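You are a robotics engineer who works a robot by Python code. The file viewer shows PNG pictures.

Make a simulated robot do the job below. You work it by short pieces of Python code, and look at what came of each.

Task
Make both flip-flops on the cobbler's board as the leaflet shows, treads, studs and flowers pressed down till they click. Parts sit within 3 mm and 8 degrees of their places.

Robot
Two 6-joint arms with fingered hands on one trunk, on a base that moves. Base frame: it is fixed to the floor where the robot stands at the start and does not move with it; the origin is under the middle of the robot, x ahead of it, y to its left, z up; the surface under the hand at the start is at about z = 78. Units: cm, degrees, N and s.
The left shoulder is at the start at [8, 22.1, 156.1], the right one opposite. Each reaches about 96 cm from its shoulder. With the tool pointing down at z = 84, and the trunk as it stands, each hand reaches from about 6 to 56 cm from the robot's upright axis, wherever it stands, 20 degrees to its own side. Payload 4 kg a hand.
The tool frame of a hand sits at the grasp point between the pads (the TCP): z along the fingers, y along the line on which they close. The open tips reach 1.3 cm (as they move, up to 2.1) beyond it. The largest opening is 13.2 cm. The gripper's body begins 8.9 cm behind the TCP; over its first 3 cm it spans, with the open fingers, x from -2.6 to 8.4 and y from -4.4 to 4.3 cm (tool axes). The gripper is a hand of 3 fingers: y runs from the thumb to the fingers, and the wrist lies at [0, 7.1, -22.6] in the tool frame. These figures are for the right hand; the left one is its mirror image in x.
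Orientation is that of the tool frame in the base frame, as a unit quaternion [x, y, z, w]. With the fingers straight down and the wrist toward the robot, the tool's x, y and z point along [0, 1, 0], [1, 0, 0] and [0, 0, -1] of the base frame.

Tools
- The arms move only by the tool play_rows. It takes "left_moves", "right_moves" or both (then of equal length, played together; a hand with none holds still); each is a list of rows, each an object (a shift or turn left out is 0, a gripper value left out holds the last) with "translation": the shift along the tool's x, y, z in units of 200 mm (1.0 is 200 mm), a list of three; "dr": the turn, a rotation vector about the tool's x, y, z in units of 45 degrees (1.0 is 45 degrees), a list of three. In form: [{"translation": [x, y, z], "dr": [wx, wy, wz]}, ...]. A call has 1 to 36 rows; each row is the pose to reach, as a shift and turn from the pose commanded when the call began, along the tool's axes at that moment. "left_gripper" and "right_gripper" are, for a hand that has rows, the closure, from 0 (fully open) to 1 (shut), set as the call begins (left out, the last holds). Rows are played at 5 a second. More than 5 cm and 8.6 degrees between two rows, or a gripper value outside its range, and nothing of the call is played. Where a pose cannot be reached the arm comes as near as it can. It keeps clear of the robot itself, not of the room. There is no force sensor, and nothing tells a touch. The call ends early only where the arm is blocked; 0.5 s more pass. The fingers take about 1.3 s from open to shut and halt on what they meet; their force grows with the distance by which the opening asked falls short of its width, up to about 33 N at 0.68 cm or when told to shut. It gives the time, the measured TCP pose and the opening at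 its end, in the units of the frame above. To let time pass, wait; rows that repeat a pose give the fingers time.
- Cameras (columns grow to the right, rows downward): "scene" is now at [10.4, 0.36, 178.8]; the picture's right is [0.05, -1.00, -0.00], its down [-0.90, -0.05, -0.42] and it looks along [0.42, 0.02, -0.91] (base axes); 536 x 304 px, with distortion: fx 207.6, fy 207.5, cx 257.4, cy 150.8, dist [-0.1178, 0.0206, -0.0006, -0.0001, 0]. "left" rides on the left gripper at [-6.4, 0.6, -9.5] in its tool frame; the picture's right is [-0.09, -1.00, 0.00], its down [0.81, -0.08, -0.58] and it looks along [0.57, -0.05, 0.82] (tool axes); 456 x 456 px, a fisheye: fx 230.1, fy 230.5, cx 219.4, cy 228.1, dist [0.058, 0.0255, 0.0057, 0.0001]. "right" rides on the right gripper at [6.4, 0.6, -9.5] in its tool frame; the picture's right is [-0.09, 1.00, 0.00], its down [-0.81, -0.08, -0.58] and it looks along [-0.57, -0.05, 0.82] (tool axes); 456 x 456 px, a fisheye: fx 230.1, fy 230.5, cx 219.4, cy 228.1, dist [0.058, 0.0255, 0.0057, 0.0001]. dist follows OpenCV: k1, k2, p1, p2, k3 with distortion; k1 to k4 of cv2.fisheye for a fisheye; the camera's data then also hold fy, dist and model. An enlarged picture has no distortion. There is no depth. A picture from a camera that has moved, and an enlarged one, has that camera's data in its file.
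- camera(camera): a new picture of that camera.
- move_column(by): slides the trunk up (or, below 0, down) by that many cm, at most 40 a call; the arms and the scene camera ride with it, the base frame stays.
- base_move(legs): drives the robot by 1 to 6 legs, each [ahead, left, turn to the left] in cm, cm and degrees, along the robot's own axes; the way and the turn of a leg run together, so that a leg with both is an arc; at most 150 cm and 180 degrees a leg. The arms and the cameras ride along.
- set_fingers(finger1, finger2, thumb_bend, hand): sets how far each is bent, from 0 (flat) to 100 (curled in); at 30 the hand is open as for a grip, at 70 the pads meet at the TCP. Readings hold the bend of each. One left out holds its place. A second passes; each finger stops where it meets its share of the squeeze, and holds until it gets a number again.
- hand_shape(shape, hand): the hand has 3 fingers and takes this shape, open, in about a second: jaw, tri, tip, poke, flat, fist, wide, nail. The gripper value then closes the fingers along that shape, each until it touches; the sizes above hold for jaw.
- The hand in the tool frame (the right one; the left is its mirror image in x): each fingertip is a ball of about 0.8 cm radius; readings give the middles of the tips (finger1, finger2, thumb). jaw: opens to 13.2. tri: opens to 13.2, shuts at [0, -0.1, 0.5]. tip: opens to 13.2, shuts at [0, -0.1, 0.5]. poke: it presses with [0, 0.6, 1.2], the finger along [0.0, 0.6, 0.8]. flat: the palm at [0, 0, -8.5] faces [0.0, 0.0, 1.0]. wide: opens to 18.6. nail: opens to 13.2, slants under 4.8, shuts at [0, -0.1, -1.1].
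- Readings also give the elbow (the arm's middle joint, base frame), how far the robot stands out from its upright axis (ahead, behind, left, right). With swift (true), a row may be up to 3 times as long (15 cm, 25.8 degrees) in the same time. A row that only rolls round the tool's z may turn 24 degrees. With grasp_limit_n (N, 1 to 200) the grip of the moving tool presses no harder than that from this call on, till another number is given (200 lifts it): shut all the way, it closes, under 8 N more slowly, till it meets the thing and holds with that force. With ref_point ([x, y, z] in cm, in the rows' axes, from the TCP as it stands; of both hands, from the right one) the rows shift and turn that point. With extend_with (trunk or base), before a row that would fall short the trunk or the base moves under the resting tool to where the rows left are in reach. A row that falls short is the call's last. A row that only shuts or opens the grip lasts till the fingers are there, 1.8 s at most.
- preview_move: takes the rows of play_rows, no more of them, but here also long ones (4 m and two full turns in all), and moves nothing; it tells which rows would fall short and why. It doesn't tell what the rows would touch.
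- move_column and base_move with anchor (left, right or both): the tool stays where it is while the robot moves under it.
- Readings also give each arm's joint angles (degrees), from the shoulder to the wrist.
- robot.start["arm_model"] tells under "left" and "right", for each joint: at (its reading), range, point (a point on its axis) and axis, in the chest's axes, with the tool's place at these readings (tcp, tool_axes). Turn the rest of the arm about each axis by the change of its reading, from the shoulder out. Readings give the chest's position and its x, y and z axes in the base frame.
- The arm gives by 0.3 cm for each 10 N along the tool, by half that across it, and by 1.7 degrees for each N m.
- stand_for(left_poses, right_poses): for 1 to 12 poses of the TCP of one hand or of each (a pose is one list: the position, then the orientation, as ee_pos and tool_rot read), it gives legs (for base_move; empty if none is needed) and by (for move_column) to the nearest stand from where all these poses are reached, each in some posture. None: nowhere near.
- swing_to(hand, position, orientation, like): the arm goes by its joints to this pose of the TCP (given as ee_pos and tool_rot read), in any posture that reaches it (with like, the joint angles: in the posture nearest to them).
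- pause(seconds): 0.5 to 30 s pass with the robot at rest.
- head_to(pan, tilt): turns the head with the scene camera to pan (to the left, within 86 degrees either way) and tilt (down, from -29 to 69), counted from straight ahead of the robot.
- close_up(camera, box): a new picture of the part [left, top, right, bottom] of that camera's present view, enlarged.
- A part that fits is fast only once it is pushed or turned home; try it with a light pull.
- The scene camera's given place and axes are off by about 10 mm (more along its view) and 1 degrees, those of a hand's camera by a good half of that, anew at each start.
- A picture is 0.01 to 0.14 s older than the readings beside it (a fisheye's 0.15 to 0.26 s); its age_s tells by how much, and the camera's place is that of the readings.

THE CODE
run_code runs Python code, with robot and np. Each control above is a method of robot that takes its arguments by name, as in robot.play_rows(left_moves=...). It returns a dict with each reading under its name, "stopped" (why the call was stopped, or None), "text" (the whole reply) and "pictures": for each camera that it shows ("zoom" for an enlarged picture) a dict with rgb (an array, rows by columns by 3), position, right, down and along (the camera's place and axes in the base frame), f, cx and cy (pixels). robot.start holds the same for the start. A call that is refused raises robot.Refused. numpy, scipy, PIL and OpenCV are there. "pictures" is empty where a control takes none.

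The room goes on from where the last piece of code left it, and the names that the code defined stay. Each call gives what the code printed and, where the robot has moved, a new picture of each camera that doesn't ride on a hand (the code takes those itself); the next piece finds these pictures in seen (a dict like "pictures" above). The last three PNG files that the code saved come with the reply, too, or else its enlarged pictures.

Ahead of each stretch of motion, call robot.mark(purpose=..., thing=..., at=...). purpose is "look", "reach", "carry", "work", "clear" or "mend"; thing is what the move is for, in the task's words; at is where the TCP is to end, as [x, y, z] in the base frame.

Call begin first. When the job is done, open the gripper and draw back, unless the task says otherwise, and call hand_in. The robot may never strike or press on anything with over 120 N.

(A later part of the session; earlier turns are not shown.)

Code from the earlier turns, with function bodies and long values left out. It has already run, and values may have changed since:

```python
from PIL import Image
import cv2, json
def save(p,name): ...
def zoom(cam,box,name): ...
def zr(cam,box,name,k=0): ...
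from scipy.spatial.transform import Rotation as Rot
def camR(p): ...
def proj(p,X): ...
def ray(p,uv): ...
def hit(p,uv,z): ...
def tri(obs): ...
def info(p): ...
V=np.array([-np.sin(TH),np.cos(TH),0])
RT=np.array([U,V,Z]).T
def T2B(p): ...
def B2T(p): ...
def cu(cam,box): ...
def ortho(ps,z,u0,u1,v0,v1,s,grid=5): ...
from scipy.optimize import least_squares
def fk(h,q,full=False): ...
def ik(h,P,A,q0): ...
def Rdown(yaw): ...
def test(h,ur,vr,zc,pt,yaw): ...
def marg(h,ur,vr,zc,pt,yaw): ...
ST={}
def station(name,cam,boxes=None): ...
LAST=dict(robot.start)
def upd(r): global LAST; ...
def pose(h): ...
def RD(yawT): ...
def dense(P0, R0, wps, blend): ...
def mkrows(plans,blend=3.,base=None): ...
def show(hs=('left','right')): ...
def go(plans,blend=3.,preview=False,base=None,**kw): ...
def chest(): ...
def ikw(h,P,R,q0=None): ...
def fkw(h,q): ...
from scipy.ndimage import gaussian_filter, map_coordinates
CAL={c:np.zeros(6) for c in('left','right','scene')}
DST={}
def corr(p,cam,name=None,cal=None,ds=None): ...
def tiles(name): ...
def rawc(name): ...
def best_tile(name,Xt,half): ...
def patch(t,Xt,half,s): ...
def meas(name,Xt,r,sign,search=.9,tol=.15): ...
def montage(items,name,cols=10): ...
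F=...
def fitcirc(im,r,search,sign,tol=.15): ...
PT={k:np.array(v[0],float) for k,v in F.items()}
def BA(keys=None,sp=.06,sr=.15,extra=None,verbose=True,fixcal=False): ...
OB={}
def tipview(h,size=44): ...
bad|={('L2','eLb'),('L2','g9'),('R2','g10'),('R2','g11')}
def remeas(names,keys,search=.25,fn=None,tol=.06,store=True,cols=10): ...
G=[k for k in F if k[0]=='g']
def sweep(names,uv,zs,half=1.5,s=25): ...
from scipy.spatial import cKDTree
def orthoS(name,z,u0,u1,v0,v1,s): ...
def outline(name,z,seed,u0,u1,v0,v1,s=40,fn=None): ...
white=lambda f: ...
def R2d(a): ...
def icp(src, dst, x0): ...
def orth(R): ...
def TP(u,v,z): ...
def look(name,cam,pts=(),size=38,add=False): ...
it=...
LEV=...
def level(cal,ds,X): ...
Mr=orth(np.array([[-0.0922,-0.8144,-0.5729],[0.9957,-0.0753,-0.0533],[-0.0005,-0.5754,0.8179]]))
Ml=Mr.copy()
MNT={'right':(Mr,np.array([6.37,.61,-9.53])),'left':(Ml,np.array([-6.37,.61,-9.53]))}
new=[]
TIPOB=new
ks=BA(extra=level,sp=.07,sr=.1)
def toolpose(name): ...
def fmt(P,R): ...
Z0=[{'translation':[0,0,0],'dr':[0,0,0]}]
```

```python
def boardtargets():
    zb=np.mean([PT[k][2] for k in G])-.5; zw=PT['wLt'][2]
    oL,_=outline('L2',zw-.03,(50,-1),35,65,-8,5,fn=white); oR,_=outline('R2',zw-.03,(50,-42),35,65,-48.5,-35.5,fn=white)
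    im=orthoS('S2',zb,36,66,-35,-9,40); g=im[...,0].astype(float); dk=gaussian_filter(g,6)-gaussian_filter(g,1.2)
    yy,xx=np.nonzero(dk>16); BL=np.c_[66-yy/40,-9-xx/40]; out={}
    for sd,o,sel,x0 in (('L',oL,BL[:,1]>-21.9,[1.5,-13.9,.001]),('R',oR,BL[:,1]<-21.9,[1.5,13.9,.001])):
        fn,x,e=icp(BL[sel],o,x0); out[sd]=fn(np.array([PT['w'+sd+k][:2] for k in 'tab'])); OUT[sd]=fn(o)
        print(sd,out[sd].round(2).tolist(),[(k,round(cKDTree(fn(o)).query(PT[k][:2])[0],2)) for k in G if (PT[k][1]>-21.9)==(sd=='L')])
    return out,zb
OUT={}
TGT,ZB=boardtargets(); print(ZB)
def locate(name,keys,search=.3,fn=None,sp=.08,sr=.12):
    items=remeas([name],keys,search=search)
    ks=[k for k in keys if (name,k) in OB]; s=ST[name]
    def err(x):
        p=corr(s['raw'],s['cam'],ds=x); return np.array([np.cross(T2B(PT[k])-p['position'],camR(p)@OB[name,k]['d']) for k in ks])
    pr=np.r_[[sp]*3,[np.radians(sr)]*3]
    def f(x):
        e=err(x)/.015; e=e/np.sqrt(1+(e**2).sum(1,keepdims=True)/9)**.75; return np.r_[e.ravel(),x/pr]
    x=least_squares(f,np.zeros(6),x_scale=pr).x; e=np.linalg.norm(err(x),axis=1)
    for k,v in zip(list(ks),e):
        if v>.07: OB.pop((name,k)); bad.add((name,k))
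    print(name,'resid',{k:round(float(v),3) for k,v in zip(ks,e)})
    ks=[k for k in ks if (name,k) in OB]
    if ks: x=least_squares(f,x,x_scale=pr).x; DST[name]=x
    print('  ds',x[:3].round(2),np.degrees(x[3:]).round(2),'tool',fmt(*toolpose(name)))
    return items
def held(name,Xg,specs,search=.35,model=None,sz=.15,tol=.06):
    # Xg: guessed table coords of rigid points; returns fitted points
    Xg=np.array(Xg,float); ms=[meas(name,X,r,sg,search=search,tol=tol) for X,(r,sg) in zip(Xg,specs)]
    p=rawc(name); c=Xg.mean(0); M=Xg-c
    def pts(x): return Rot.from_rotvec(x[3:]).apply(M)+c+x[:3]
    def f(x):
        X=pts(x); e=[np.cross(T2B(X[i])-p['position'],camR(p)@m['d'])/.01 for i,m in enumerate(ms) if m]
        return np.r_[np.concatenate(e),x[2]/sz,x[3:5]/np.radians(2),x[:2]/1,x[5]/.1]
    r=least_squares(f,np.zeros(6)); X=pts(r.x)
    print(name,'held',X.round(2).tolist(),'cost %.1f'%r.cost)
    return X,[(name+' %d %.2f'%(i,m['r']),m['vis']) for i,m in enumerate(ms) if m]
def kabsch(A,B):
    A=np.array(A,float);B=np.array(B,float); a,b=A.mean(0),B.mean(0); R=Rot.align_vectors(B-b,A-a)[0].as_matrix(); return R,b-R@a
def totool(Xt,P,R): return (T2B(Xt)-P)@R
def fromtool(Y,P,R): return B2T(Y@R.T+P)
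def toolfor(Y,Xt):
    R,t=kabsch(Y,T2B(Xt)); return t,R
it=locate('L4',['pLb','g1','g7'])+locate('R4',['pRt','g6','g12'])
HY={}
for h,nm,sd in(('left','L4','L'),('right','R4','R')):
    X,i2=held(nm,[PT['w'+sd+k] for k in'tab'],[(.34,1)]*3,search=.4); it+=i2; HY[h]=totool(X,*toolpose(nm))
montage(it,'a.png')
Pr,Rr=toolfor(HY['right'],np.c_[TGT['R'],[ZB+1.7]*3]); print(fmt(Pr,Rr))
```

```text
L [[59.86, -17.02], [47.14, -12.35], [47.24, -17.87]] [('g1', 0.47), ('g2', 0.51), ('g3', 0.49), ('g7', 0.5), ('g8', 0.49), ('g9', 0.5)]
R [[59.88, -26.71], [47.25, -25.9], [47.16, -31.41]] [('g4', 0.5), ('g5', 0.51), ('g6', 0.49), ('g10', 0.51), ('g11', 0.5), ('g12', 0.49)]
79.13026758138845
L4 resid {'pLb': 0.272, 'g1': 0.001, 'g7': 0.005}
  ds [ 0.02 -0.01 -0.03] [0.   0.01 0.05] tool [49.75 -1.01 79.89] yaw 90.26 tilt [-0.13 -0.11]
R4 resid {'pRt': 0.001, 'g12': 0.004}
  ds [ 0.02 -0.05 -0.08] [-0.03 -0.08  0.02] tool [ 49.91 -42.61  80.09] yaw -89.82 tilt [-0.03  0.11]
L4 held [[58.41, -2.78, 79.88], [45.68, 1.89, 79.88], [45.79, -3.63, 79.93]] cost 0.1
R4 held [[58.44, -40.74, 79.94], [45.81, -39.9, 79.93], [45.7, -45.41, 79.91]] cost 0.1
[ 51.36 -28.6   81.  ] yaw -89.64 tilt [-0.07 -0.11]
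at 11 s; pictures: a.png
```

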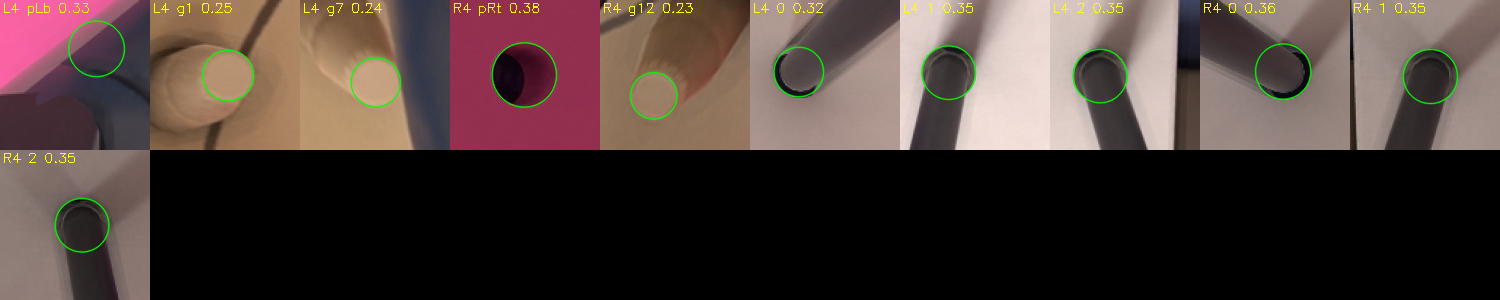

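```python
def up(P,d): return np.array(P)+[0,0,d]
def at(P): return np.round(P,1).tolist()
P0,R0=toolpose('R4')
robot.mark(purpose='carry',thing='right outsole',at=at(up(Pr,-.8)))
r=go({'right':[(up(P0,2.6),R0,1.5),(up(Pr,1.7),Rr,3.),(Pr,Rr,1.2)]},blend=1.8,base={'right':(P0,R0)})
Xg=fromtool(HY['right'],Pr,Rr)
look('R5','right',list(Xg)+G)
it=locate('R5',G)
X,i2=held('R5',Xg,[(.34,1)]*3); montage(it+i2,'a.png')
print('err',(X[:,:2]-TGT['R']).round(2))
save(ST['R5']['raw'],'b.png')
a=zr('scene',[222,168,330,240],'c.png')
```

```text
10 rows
right T [ 51.23 -28.66  81.  ] yaw -89.91 z [ 0.  0. -1.] open 7.38 q [-24.4, -15.6, 0.0, 85.5, 43.2, -59.7, 94.4] tips [[1.19, 4.67, 0.49], [-1.19, 4.5, 0.47], [0.02, -4.63, 0.41]]
t 13.1 stopped None
R5 resid {'g1': 0.04, 'g2': 0.009, 'g3': 0.018, 'g4': 0.165, 'g6': 0.026, 'g7': 0.152, 'g8': 0.133, 'g9': 0.128, 'g10': 0.027, 'g11': 0.113, 'g12': 0.127}
  ds [-0.04 -0.01  0.  ] [ 0.03  0.   -0.12] tool [ 51.4  -28.5   81.04] yaw -89.92 tilt [-0.22  0.1 ]
R5 held [[59.94, -26.68, 80.9], [47.32, -25.79, 80.91], [47.19, -31.3, 80.87]] cost 0.1
err [[0.06 0.02]
 [0.06 0.11]
 [0.03 0.11]]
at 13 s; pictures: scene, a.png, b.png, c.png
```

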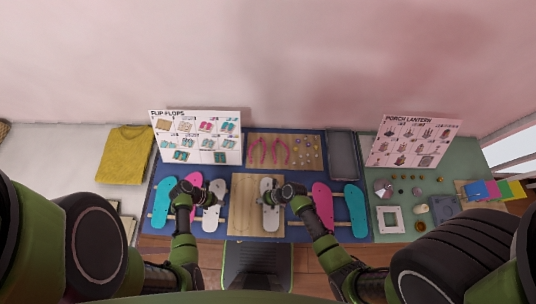

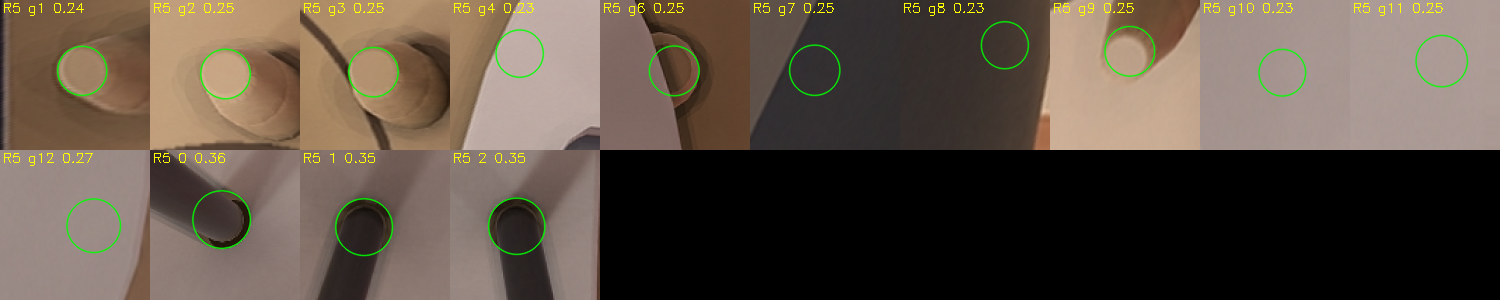

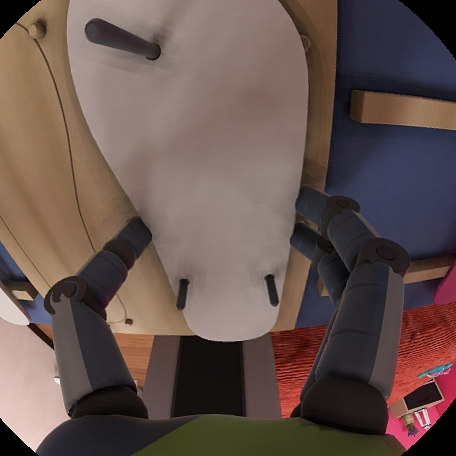

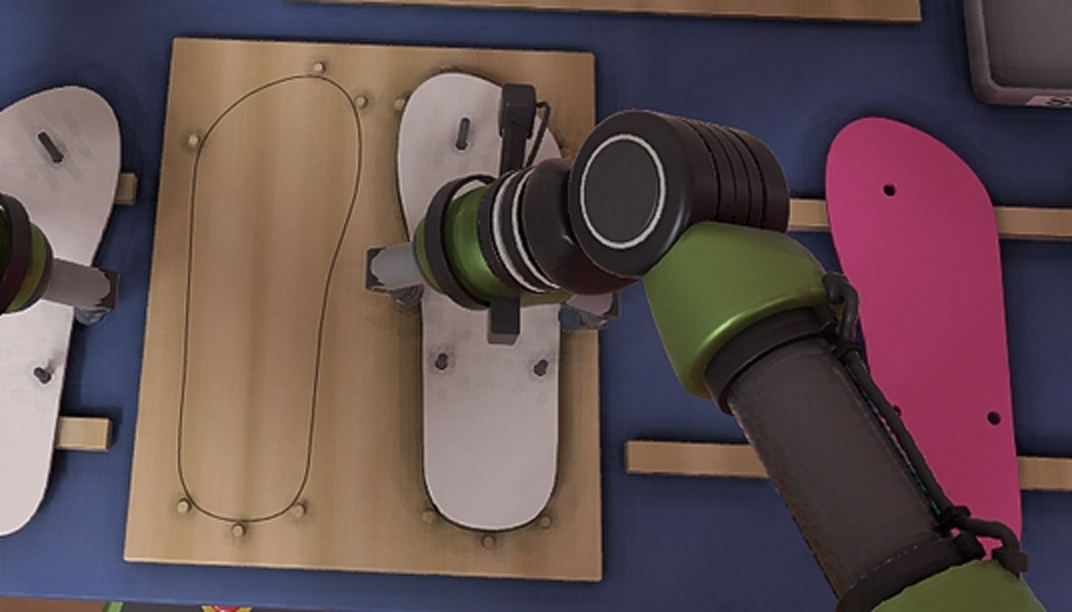

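```python
_meas=meas
def meas(name,Xt,r,sign,search=.9,tol=.15):
    m=_meas(name,Xt,r,sign,search,tol)
    if m is None: return None
    b=best_tile(name,m['X'],r*1.3); s=18/r; im,n=patch(b[2],m['X'],r*1.6,s); f=gaussian_filter(im.astype(float),(1,1,0))
    an=np.linspace(0,2*np.pi,36,endpoint=False); rr=m['r']*s
    g=lambda q:np.stack([map_coordinates(f[...,c],[n+q*np.sin(an),n+q*np.cos(an)],order=1) for c in range(3)],-1)
    d=g(rr+2.2)-g(rr-2.2)
    v=np.linalg.norm(d,axis=1)/1.7 if sign not in(1,-1) else sign*d.mean(1)
    m['c']=float(np.median(v)); m['c25']=float(np.percentile(v,25)); m['ok']=m['c']>2.5 and m['q']<r*.05
    return m
def remeas(names,keys,search=.25,fn=None,tol=.06,store=True,cols=10):
    items=[]
    for nm in names:
        for k in keys:
            if (nm,k) in bad: continue
            m=meas(nm,PT[k],F[k][1],F[k][2],search=search,tol=tol)
            if store: OB.pop((nm,k),None)
            if m:
                if store and m['ok']: OB[nm,k]=m
                items.append((nm+' '+k+' %.0f %.0f%s'%(m['c'],m['q']/m['r']*100,'' if m['ok'] else ' X'),m['vis']))
    if fn and items: montage(items,fn,cols)
    return items
bad={b for b in bad if b[0]!='R5'}|{('R5','g6')}
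DST.pop('R5'); it=locate('R5',G)
X,i2=held('R5',Xg,[(.34,1)]*3); montage(it+i2,'a.png')
print('err',(X[:,:2]-TGT['R']).round(2))
P0,R0=toolpose('R5'); HY['right']=totool(X,P0,R0); print(HY['right'].round(2))
```

```text
R5 resid {'g1': 0.002, 'g2': 0.014, 'g3': 0.009, 'g6': 0.03, 'g9': 0.016}
  ds [ 0.02 -0.05  0.03] [0.04 0.18 0.04] tool [ 51.41 -28.56  81.08] yaw -89.76 tilt [-0.38  0.18]
R5 held [[59.95, -26.72, 80.92], [47.32, -25.87, 80.97], [47.21, -31.38, 80.92]] cost 0.3
err [[ 0.06 -0.01]
 [ 0.07  0.03]
 [ 0.05  0.03]]
[[ 8.54 -1.81  0.11]
 [-4.08 -2.71  0.15]
 [-4.21  2.8   0.18]]
at 13 s; pictures: a.png
```

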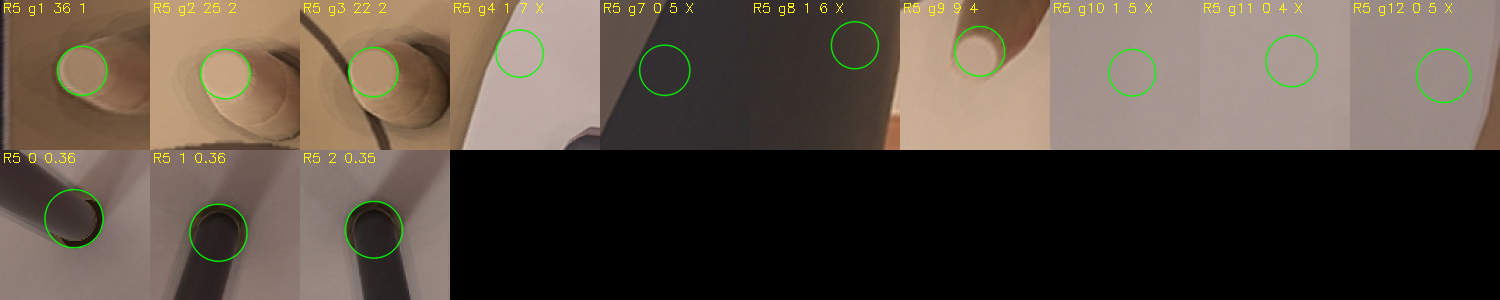

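```python
Pr,Rr=toolfor(HY['right'],np.c_[TGT['R'],[ZB+1.15]*3]); print(fmt(Pr,Rr)); Pr[2]=80.43
robot.mark(purpose='carry',thing='right outsole',at=at(Pr))
r=go({'right':[(Pr,Rr,.6)]},base={'right':(P0,R0)})
robot.mark(purpose='clear',thing='right outsole',at=at(Pr))
r=upd(robot.play_rows(right_moves=Z0,right_gripper=.26)); show(['right'])
for k,xy in zip('tab',TGT['R']): PT['WR'+k]=np.r_[xy,ZB+.6]; F['WR'+k]=(None,.34,1)
look('R6','right',['WRt','WRa','WRb']+G)
it=locate('R6',G)
X,i2=held('R6',[PT['WR'+k] for k in'tab'],[(.34,1)]*3); montage(it+i2,'a.png')
print('err',(X[:,:2]-TGT['R']).round(2))
save(ST['R6']['raw'],'b.png')
a=zr('scene',[222,168,330,240],'c.png')
```

```text
[ 51.35 -28.58  80.43] yaw -89.56 tilt [-0.18 -0.33]
3 rows
right T [ 51.32 -28.61  80.59] yaw -89.69 z [ 0.0062 -0.0095 -0.9999] open 7.38 q [-25.2, -15.3, 0.0, 84.5, 42.5, -58.6, 94.6] tips [[1.19, 4.67, 0.49], [-1.19, 4.5, 0.47], [-0.08, -4.61, 0.31]]
t 14.2 stopped None
right T [ 51.19 -28.7   80.41] yaw -89.80 z [ 0.0047 -0.0071 -1.    ] open 10.23 q [-24.9, -15.3, 0.0, 84.3, 42.8, -58.6, 94.2] tips [[1.23, 5.92, 0.52], [-1.23, 5.91, 0.44], [-0.01, -6.23, 0.48]]
t 15.8 stopped None
R6 resid {'g3': 0.007, 'g4': 0.008, 'g9': 0.014, 'g10': 0.005, 'g12': 0.018}
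  ds [ 0.11 -0.07 -0.12] [ 0.02  0.06 -0.06] tool [ 51.34 -28.62  80.4 ] yaw -89.69 tilt [ 0.22 -0.4 ]
R6 held [[59.86, -26.65, 79.87], [47.23, -25.87, 79.81], [47.15, -31.38, 79.81]] cost 0.3
err [[-0.02  0.05]
 [-0.02  0.03]
 [-0.01  0.03]]
at 16 s; pictures: scene, a.png, b.png, c.png
```

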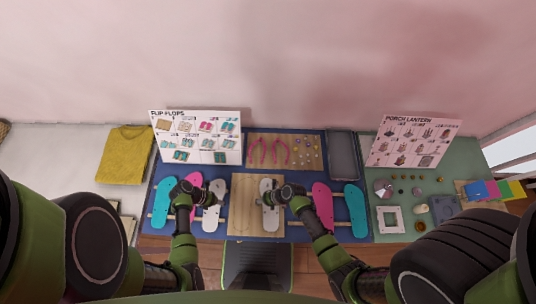

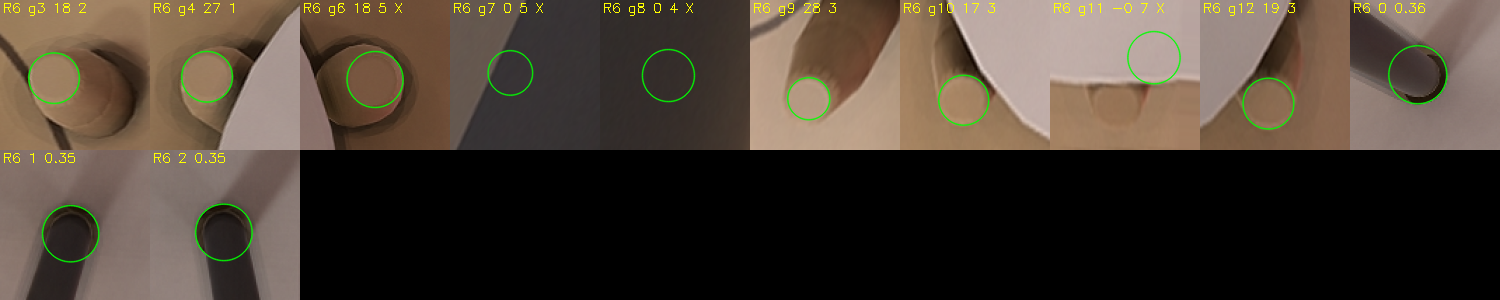

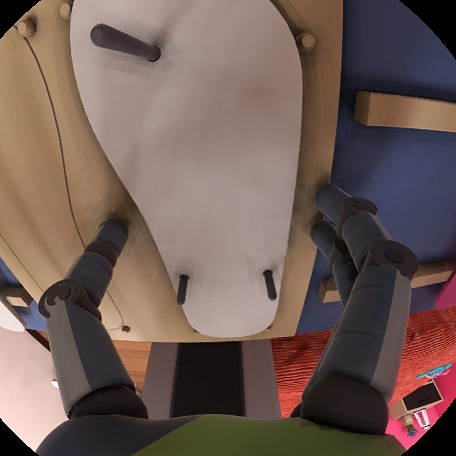

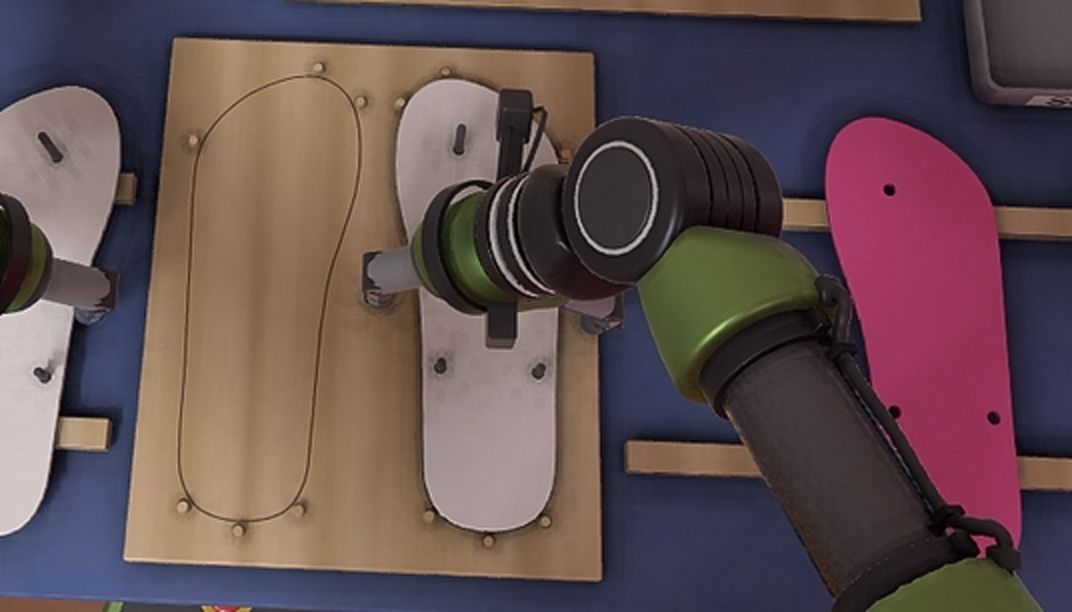

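```python
for k,x in zip('tab',X): PT['WR'+k]=x
def solegrasp(pre,sd,dz):
    H=np.array([PT[pre+sd+k] for k in 'tab']); s=1 if sd=='L' else -1
    ref=np.array([PT['w'+sd+k] for k in 'tab']); R,t=kabsch(ref*[1,1,0],H*[1,1,0])
    a=np.arctan2(R[1,0],R[0,0]); off=R2d(a)@[-8.5,1.85*s]
    return TP(H[0,0]+off[0],H[0,1]+off[1],H[:,2].mean()+dz),RD(90*s+np.degrees(a))
Pg,Rg=solegrasp('p','R',.3); print(fmt(Pg,Rg))
P0,R0=toolpose('R6'); PL,RL=toolpose('L4')
Pl,Rl=toolfor(HY['left'],np.c_[TGT['L'],[ZB+1.9]*3]); print(fmt(Pl,Rl))
robot.mark(purpose='carry',thing='left outsole (right hand on its way to the right midsole)',at=at(up(Pl,-.7)))
r=go({'right':[(up(P0,3),R0,2),(up(Pg,3.6),Rg,4.),(Pg,Rg,1.5)],'left':[(up(PL,2.8),RL,1.5),(up(Pl,1.6),Rl,3.),(Pl,Rl,1.2)]},blend=2,base={'right':(P0,R0),'left':(PL,RL)})
Xg=fromtool(HY['left'],Pl,Rl)
look('L5','left',list(Xg)+G+['WRt','WRa','WRb'])
it=locate('L5',G)
X,i2=held('L5',Xg,[(.34,1)]*3); it+=i2
print('err',(X[:,:2]-TGT['L']).round(2))
look('R7','right',['pRt','pRa','pRb','tRt','tRa','tRb'])
it+=locate('R7',['pRt','pRa','pRb','tRt','tRa','tRb'])
montage(it,'a.png')
def both(l,r,name='b.png'): Image.fromarray(np.hstack([ST[l]['raw']['rgb'],ST[r]['raw']['rgb']]).astype(np.uint8)).resize((1400,700),Image.BICUBIC).save(name)
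both('L5','R7')
a=zr('scene',[200,168,308,240],'c.png')
```

```text
[ 49.99 -53.96  79.99] yaw -90.08 tilt [0. 0.]
[ 51.21 -15.25  81.03] yaw 90.26 tilt [0.07 0.37]
12 rows
right T [ 49.78 -53.96  80.16] yaw -90.05 z [-0.0024 -0.0015 -1.    ] open 9.74 q [36.0, -12.8, 0.0, 81.9, 31.1, -94.8, 48.9] tips [[1.14, 5.72, 0.48], [-1.16, 5.75, 0.52], [-0.01, -5.76, 0.33]]
left T [ 51.01 -15.24  81.16] yaw 90.20 z [ 5.000e-04  1.220e-02 -9.999e-01] open 7.4 q [-17.4, -18.4, 0.0, 88.0, 42.6, -62.8, 90.3] tips [[-1.21, 4.69, 0.55], [1.18, 4.61, 0.51], [0.0, -4.57, 0.34]]
t 19.4 stopped None
L5 resid {'g4': 0.001, 'g10': 0.001}
  ds [-0.   -0.02 -0.02] [-0.    0.01  0.02] tool [ 51.16 -15.22  81.04] yaw 90.25 tilt [0.11 0.59]
L5 held [[59.84, -16.98, 81.1], [47.11, -12.33, 81.07], [47.22, -17.84, 81.05]] cost 0.1
err [[-0.02  0.04]
 [-0.03  0.03]
 [-0.02  0.03]]
R7 resid {'pRt': 0.014, 'pRa': 0.007, 'pRb': 0.011}
  ds [ 0.16 -0.12 -0.11] [-0.02 -0.07 -0.06] tool [ 49.93 -54.03  80.23] yaw -90.15 tilt [-0.15 -0.12]
at 19 s; pictures: scene, a.png, b.png, c.png
```

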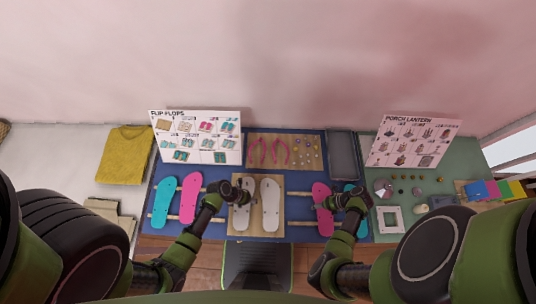

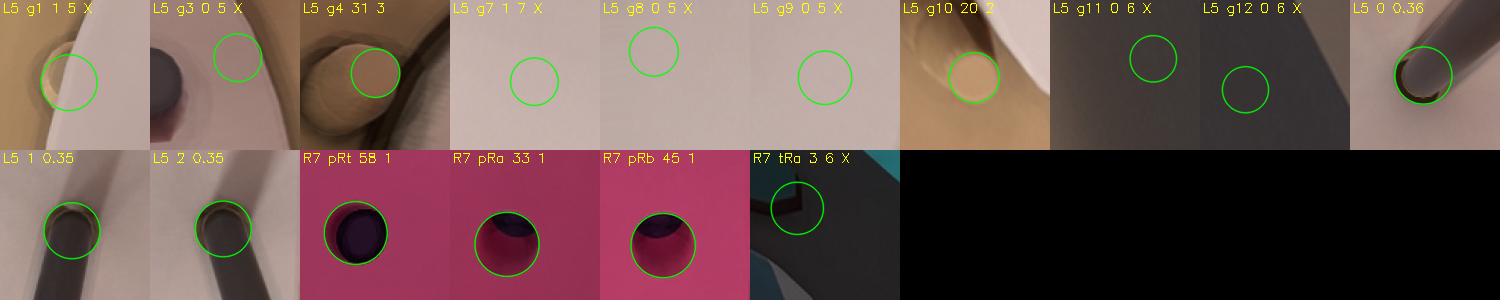

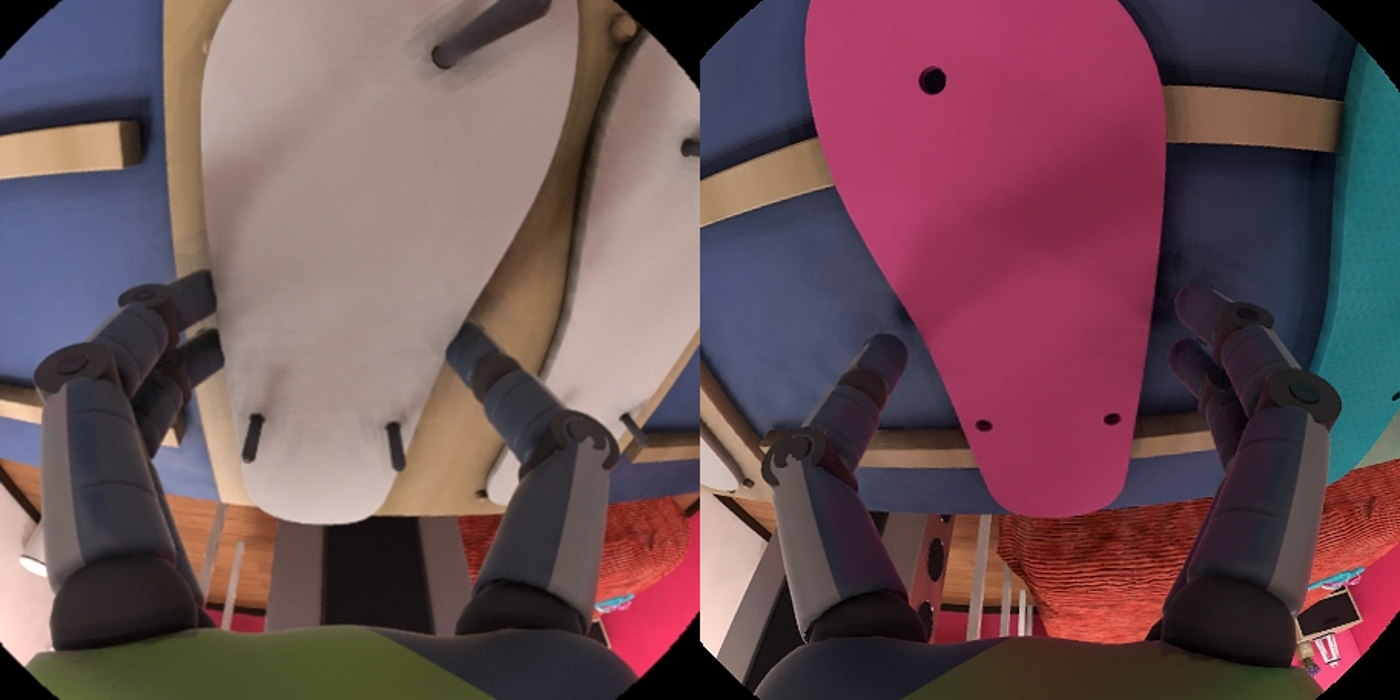

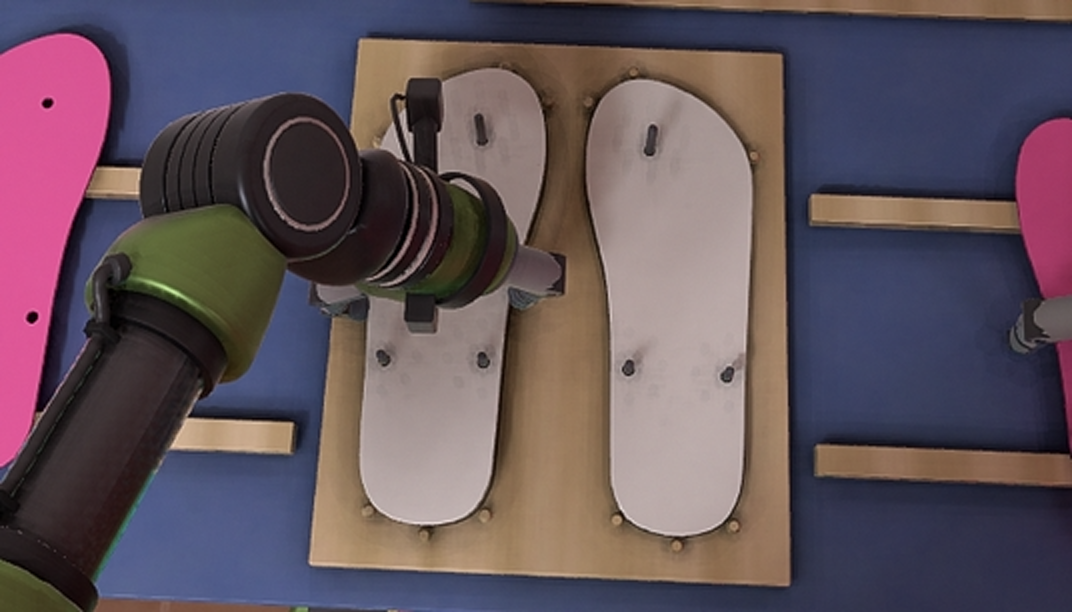

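```python
PL,RL=toolpose('L5'); HY['left']=totool(X,PL,RL)
Pl,Rl=toolfor(HY['left'],np.c_[TGT['L'],[ZB+1.35]*3]); print(fmt(Pl,Rl)); Pl[2]=80.5
P0,R0=toolpose('R7')
robot.mark(purpose='carry',thing='left outsole',at=at(Pl))
r=go({'left':[(Pl,Rl,.6)],'right':[(Pg,Rg,.6)]},base={'right':(P0,R0),'left':(PL,RL)})
robot.mark(purpose='clear',thing='left outsole (right hand grips the right midsole)',at=at(Pl))
r=upd(robot.play_rows(left_moves=Z0,right_moves=Z0,left_gripper=.26,right_gripper=1,grasp_limit_n=12)); show()
for k,xy in zip('tab',TGT['L']): PT['WL'+k]=np.r_[xy,ZB+.7]; F['WL'+k]=(None,.34,1)
look('L6','left',['WLt','WLa','WLb','WRt','WRa']+G)
it=locate('L6',G)
X,i2=held('L6',[PT['WL'+k] for k in'tab'],[(.34,1)]*3); it+=i2
print('err',(X[:,:2]-TGT['L']).round(2))
for k,x in zip('tab',X): PT['WL'+k]=x
look('R8','right',['pRt','pRa','pRb','tRt','tRb'])
XR,i2=held('R8',[PT['pR'+k] for k in'tab'],[(.375,1)]*3,search=.45); it+=i2
print(fmt(*toolpose('R8')))
montage(it,'a.png'); both('L6','R8')
Image.fromarray(tipview('right')).save('c.png')
```

```text
[ 51.19 -15.25  80.44] yaw 90.21 tilt [-0.09  0.4 ]
2 rows
left T [ 51.08 -15.17  80.71] yaw 90.20 z [ 5.000e-04  1.220e-02 -9.999e-01] open 7.4 q [-17.4, -17.9, 0.0, 86.7, 42.9, -62.2, 89.7] tips [[-1.21, 4.69, 0.55], [1.18, 4.61, 0.51], [0.0, -4.57, 0.34]]
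right T [ 49.8  -53.76  79.86] yaw -90.05 z [-0.0043 -0.0011 -1.    ] open 9.74 q [35.8, -12.7, 0.0, 81.1, 31.2, -94.2, 48.8] tips [[1.14, 5.72, 0.48], [-1.16, 5.75, 0.52], [-0.01, -5.76, 0.33]]
t 20.4 stopped None
left T [ 51.07 -15.21  80.68] yaw 90.20 z [ 5.000e-04  1.220e-02 -9.999e-01] open 9.69 q [-17.5, -17.8, 0.0, 86.6, 43.0, -62.1, 89.7] tips [[-1.19, 5.61, 0.49], [1.23, 5.63, 0.46], [-0.01, -5.82, 0.41]]
right T [ 49.8  -53.77  79.85] yaw -90.05 z [-0.0024 -0.0015 -1.    ] open 7.44 q [35.8, -12.7, 0.0, 81.1, 31.2, -94.2, 48.8] tips [[1.25, 4.62, 0.49], [-1.21, 4.49, 0.47], [0.03, -4.69, 0.41]]
t 22.0 stopped None
L6 resid {'g1': 0.011, 'g3': 0.001, 'g4': 0.002, 'g7': 0.014, 'g9': 0.005, 'g10': 0.007}
  ds [-0.    0.   -0.12] [-0.01  0.06 -0.08] tool [ 51.16 -15.26  80.5 ] yaw 90.22 tilt [0.09 0.57]
L6 held [[59.87, -17.02, 79.8], [47.14, -12.36, 79.81], [47.25, -17.87, 79.81]] cost 0.0
err [[ 0.01  0.  ]
 [ 0.01 -0.  ]
 [ 0.01 -0.  ]]
R8 held [[58.34, -51.92, 79.78], [45.71, -51.12, 79.83], [45.63, -56.63, 79.85]] cost 0.4
[ 49.75 -53.86  80.05] yaw -90.15 tilt [-0.12 -0.19]
at 22 s; pictures: scene, a.png, b.png, c.png
```

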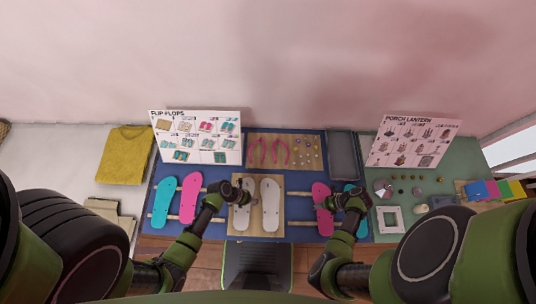

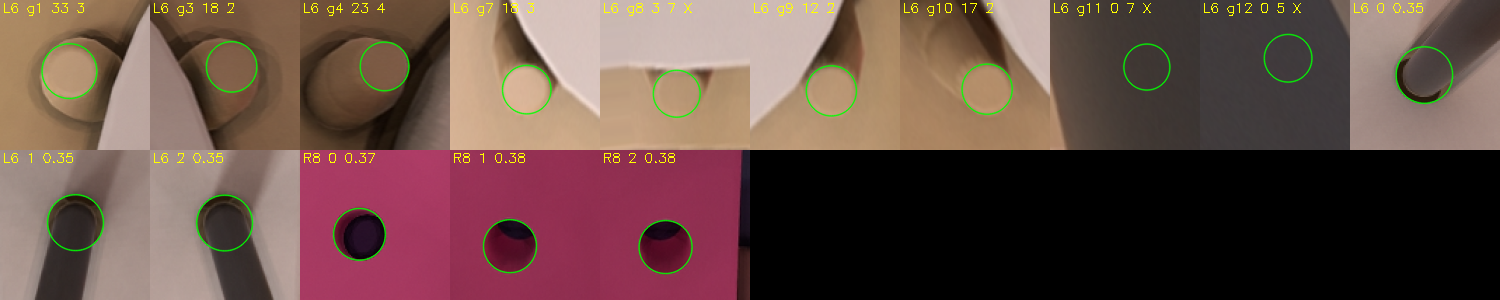

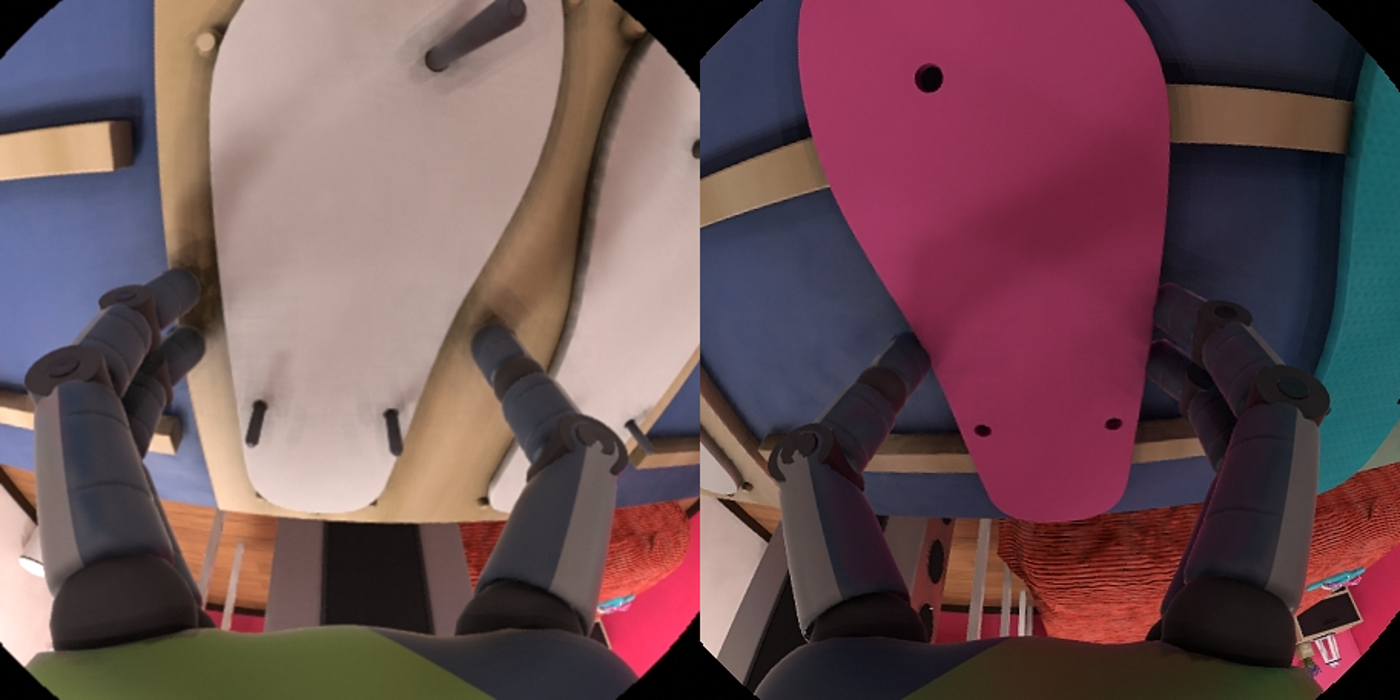

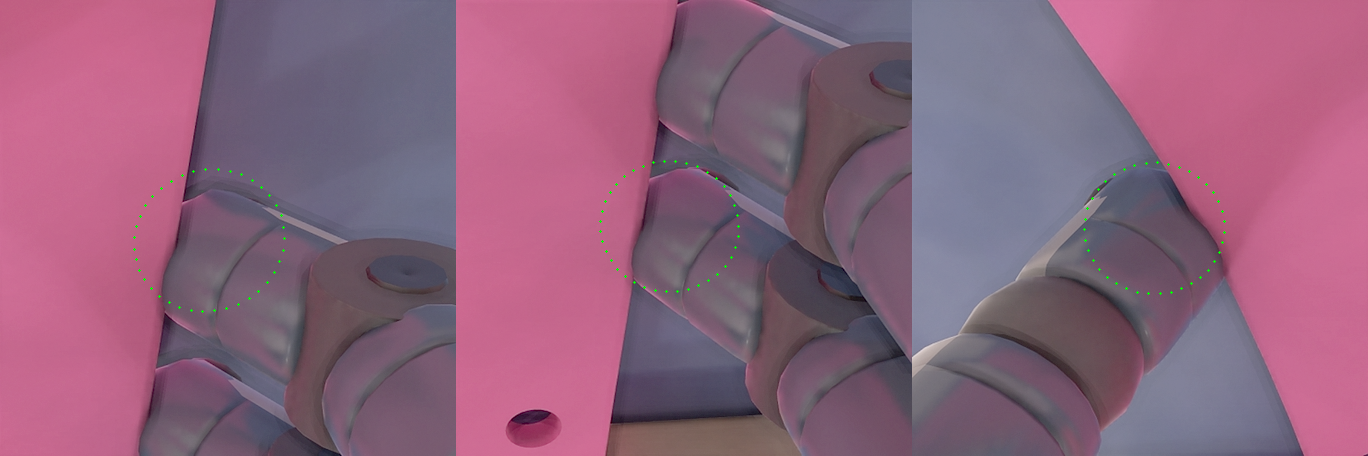

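```python
CMD={}
def setpose(name,P,R):
    DST[name]=np.zeros(6); P1,R1=toolpose(name); dR=Rot.from_matrix(R@R1.T).as_rotvec()
    DST[name]=np.r_[0,0,0,dR]; P1,_=toolpose(name); DST[name]=np.r_[P-P1,dR]
def locate(name,keys,search=.3,sp=.08,sr=.15,prior=True):
    s=ST[name]; x0=np.zeros(6)
    if prior and s['cam'] in CMD: setpose(name,*CMD[s['cam']]); x0=DST[name]*.65
    DST[name]=x0.copy()
    items=remeas([name],keys,search=search)
    ks=[k for k in keys if (name,k) in OB]
    def err(x):
        p=corr(s['raw'],s['cam'],ds=x); return np.array([np.cross(T2B(PT[k])-p['position'],camR(p)@OB[name,k]['d']) for k in ks]).reshape(-1,3)
    pr=np.r_[[sp]*3,[np.radians(sr)]*3]
    def f(x):
        e=err(x)/.015; e=e/(1+(e**2).sum(1,keepdims=True)/9)**.3; return np.r_[e.ravel(),(x-x0)/pr]
    x=least_squares(f,x0,x_scale=pr).x; e=np.linalg.norm(err(x),axis=1)
    for k,v in zip(list(ks),e):
        if v>.07: OB.pop((name,k)); bad.add((name,k))
    print(name,'resid',{k:round(float(v),3) for k,v in zip(ks,e)})
    ks=[k for k in ks if (name,k) in OB]
    x=least_squares(f,x,x_scale=pr).x; DST[name]=x
    print('  ds',x[:3].round(2),np.degrees(x[3:]).round(2),'tool',fmt(*toolpose(name)))
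    if s['cam']!='scene': CMD[s['cam']]=toolpose(name)
    return items
def mv(plans,blend=2.,**kw):
    r=go(plans,blend=blend,base={h:CMD[h] for h in plans},**kw)
    if not kw.get('preview'):
        for h,w in plans.items(): CMD[h]=(np.array(w[-1][0],float),w[-1][1])
    return r
CMD['left']=toolpose('L6'); CMD['right']=(Pg,Rg)
locate('R8',[]); XR,i2=held('R8',[PT['pR'+k] for k in'tab'],[(.375,1)]*3,search=.45); HY['right']=totool(XR,*CMD['right']); print(HY['right'].round(2))
WW=['W'+s+k for s in 'LR' for k in 'tab']
for k in WW:
    PT[k][2]=79.81; PT['N'+k[1:]]=PT[k]+[0,0,4.75 if k[2]=='t' else 2.14]; F['N'+k[1:]]=(None,.11,-1)
def pins(sd,z): return np.array([np.r_[PT['W'+sd+k][:2],z] for k in 'tab'])
Pr,Rr=toolfor(HY['right'],pins('R',85.5)); print(fmt(Pr,Rr))
Pg,Rg=solegrasp('p','L',.3); print(fmt(Pg,Rg))
P0,R0=CMD['right']; PL,RL=CMD['left']
robot.mark(purpose='carry',thing='right midsole (left hand on its way to the left midsole)',at=at(up(Pr,-4.8)))
r=mv({'right':[(up(P0,4)+V*1,R0,2),(up(Pr,1.4)-V*8,Rr,4.),(up(Pr,1.2),Rr,2.5),(Pr,Rr,1.)],'left':[(up(PL,3),RL,2),(up(Pg,3.6),Rg,4.),(Pg,Rg,1.5)]})
Xg=fromtool(HY['right'],Pr,Rr)
look('R9','right',list(Xg)+G+WW)
it=locate('R9',G+WW)
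XR,i2=held('R9',Xg,[(.375,1)]*3); it+=i2
print('err',(XR-pins('R',85.5)).round(2))
look('L7','left',['pLt','pLa','pLb','tLt','tLa','tLb'])
it+=locate('L7',['pLt','pLa','pLb','tLt','tLa','tLb'])
montage(it,'a.png'); both('L7','R9')
def zat(cam,name,Xt,size=38,k=1):
    uv=proj(rawc(name),T2B(Xt)); sx,sy=(45,25.5) if cam=='scene' else (size,size); H,W=ST[name]['raw']['rgb'].shape[:2]
    c=np.clip(uv,[sx,sy],[W-sx,H-sy]); return corr(cu(cam,[c[0]-sx,c[1]-sy,c[0]+sx,c[1]+sy]),cam,name)
def gam(im,g=.6): return (255*(np.asarray(im)/255.)**g).astype(np.uint8)
def mark(z,pts,col=(0,255,0),r=0,g=.6):
    im=z.setdefault('vis',gam(z['rgb'],g))
    for X in pts:
        if r: 
            for a in np.linspace(0,2*np.pi,16,endpoint=False):
                q=proj(z,T2B(np.array(X)+[r*np.cos(a),r*np.sin(a),0])); cv2.circle(im,(int(round(q[0])),int(round(q[1]))),1,col,-1)
        else:
            q=proj(z,T2B(X)); cv2.drawMarker(im,(int(round(q[0])),int(round(q[1]))),col,cv2.MARKER_CROSS,7,1)
    return im
z=zat('right','R9',XR[0]); Image.fromarray(mark(z,[PT['NRt']],r=.11,g=.45)).resize((912,912),Image.BICUBIC).save('c.png')
```

```text
R8 resid {}
  ds [ 0.16 -0.01 -0.03] [ 0.14 -0.02  0.05] tool [ 49.9  -53.93  80.01] yaw -90.10 tilt [-0.04 -0.07]
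R8 held [[58.5, -51.98, 79.76], [45.87, -51.19, 79.8], [45.8, -56.7, 79.81]] cost 0.2
[[ 8.6  -1.96  0.25]
 [-4.03 -2.73  0.22]
 [-4.1   2.78  0.21]]
[ 51.26 -28.61  85.72] yaw -90.06 tilt [0.14 0.06]
[52.89 10.92 79.99] yaw 91.92 tilt [0. 0.]
13 rows
right T [ 51.09 -28.41  85.64] yaw -90.05 z [ 4.e-04  2.e-03 -1.e+00] open 7.45 q [-24.8, -18.7, 0.0, 96.1, 40.4, -64.7, 100.5] tips [[1.25, 4.62, 0.49], [-1.21, 4.49, 0.47], [0.03, -4.69, 0.41]]
left T [52.97 10.85 79.84] yaw 91.84 z [-8.0e-04 -3.9e-03 -1.0e+00] open 9.7 q [40.5, -6.3, 0.0, 75.1, 30.8, -95.5, 47.4] tips [[-1.19, 5.61, 0.49], [1.23, 5.63, 0.46], [-0.01, -5.82, 0.41]]
t 25.6 stopped None
R9 resid {'g2': 0.012, 'g8': 0.01, 'g9': 0.001, 'WLt': 0.005, 'WLa': 0.011, 'WLb': 0.008}
  ds [ 0.06  0.09 -0.06] [-0.07 -0.01 -0.09] tool [ 51.26 -28.48  85.57] yaw -90.18 tilt [0.1  0.09]
R9 held [[59.91, -26.57, 85.26], [47.29, -25.72, 85.41], [47.19, -31.23, 85.42]] cost 0.5
err [[ 0.05  0.08 -0.24]
 [ 0.06  0.15 -0.09]
 [ 0.03  0.15 -0.08]]
L7 resid {'pLt': 0.004, 'pLa': 0.004, 'pLb': 0.006, 'tLt': 0.01, 'tLa': 0.006}
  ds [-0.06  0.01 -0.03] [0.12 0.01 0.  ] tool [53.03 10.91 79.78] yaw 91.76 tilt [ 0.06 -0.29]
at 26 s; pictures: scene, a.png, b.png, c.png
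```

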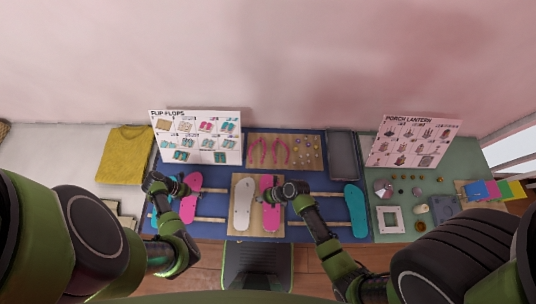

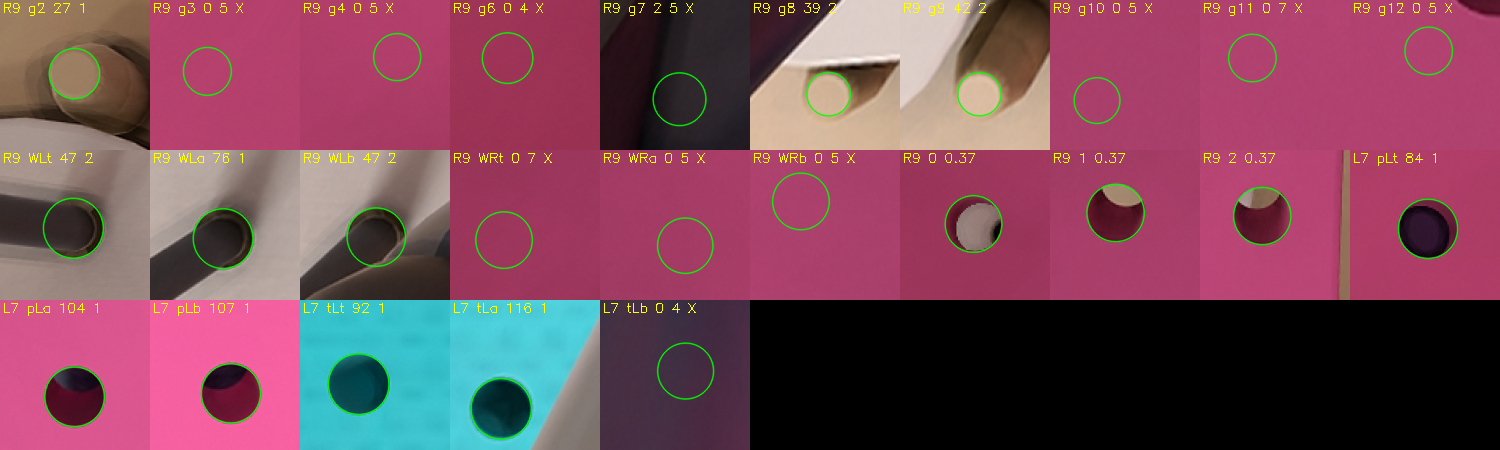

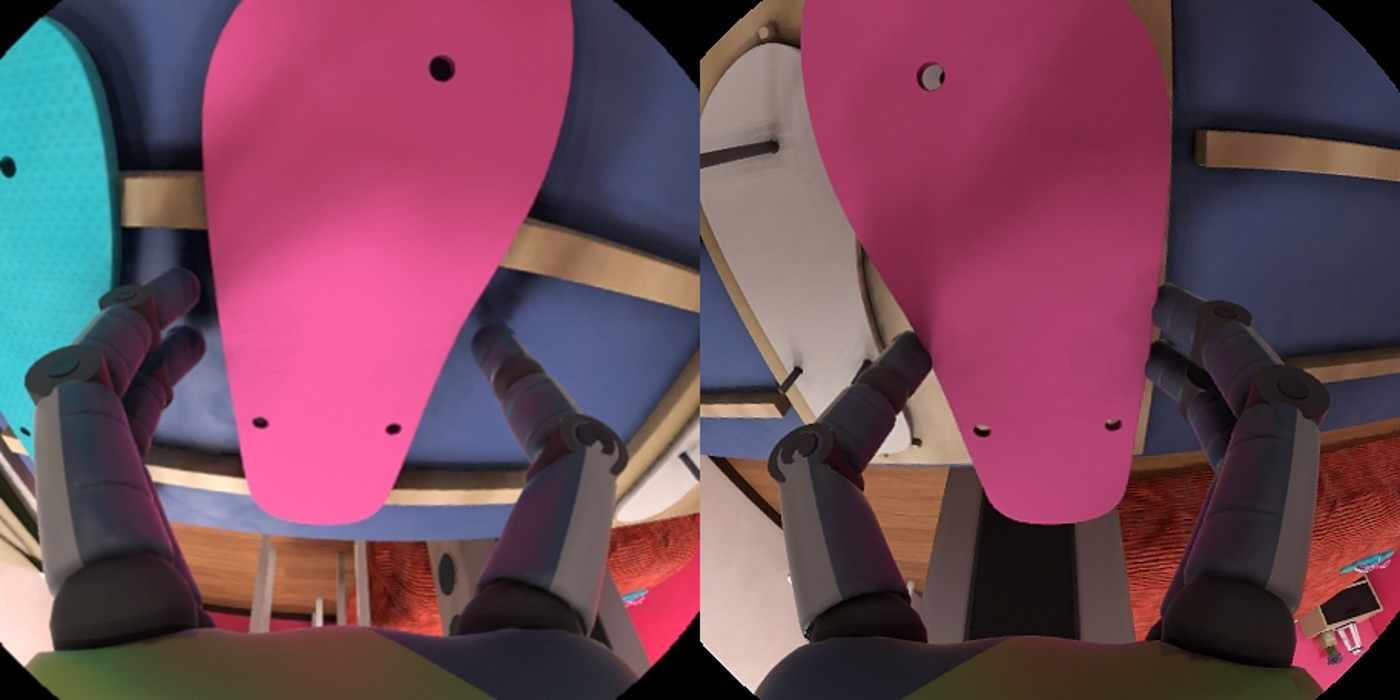

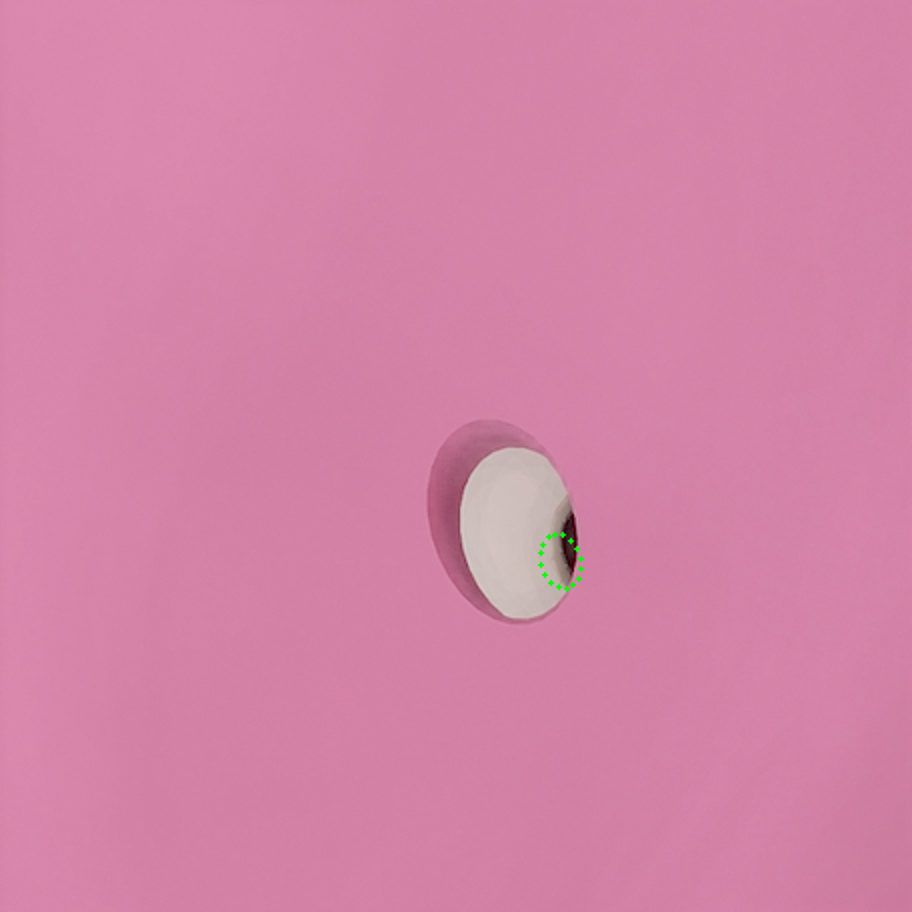

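```python
its=[]
for nm in('R6','L6','L5'):
    for k in('NRt','WRt','NLt','NRa','NRb','WRa'):
        b=best_tile(nm,PT[k],.2)
        if b and b[3]>0:
            im,n=patch(b[2],PT[k],.8,120); im=gam(im); cv2.circle(im,(n,n),int(F[k][1]*120),(0,255,0),1); its.append((nm+k,im))
for k in('NLt','WLt','NLa','NLb'):
    z=zat('right','R9',PT[k]); im,n=patch(z,PT[k],.8,120); im=gam(im); cv2.circle(im,(n,n),int(F[k][1]*120),(0,255,0),1); its.append(('R9'+k,im))
montage(its,'a.png',6)
a=zr('scene',[220,170,310,221],'b.png')
```

```text
at 26 s; pictures: a.png, b.png
```

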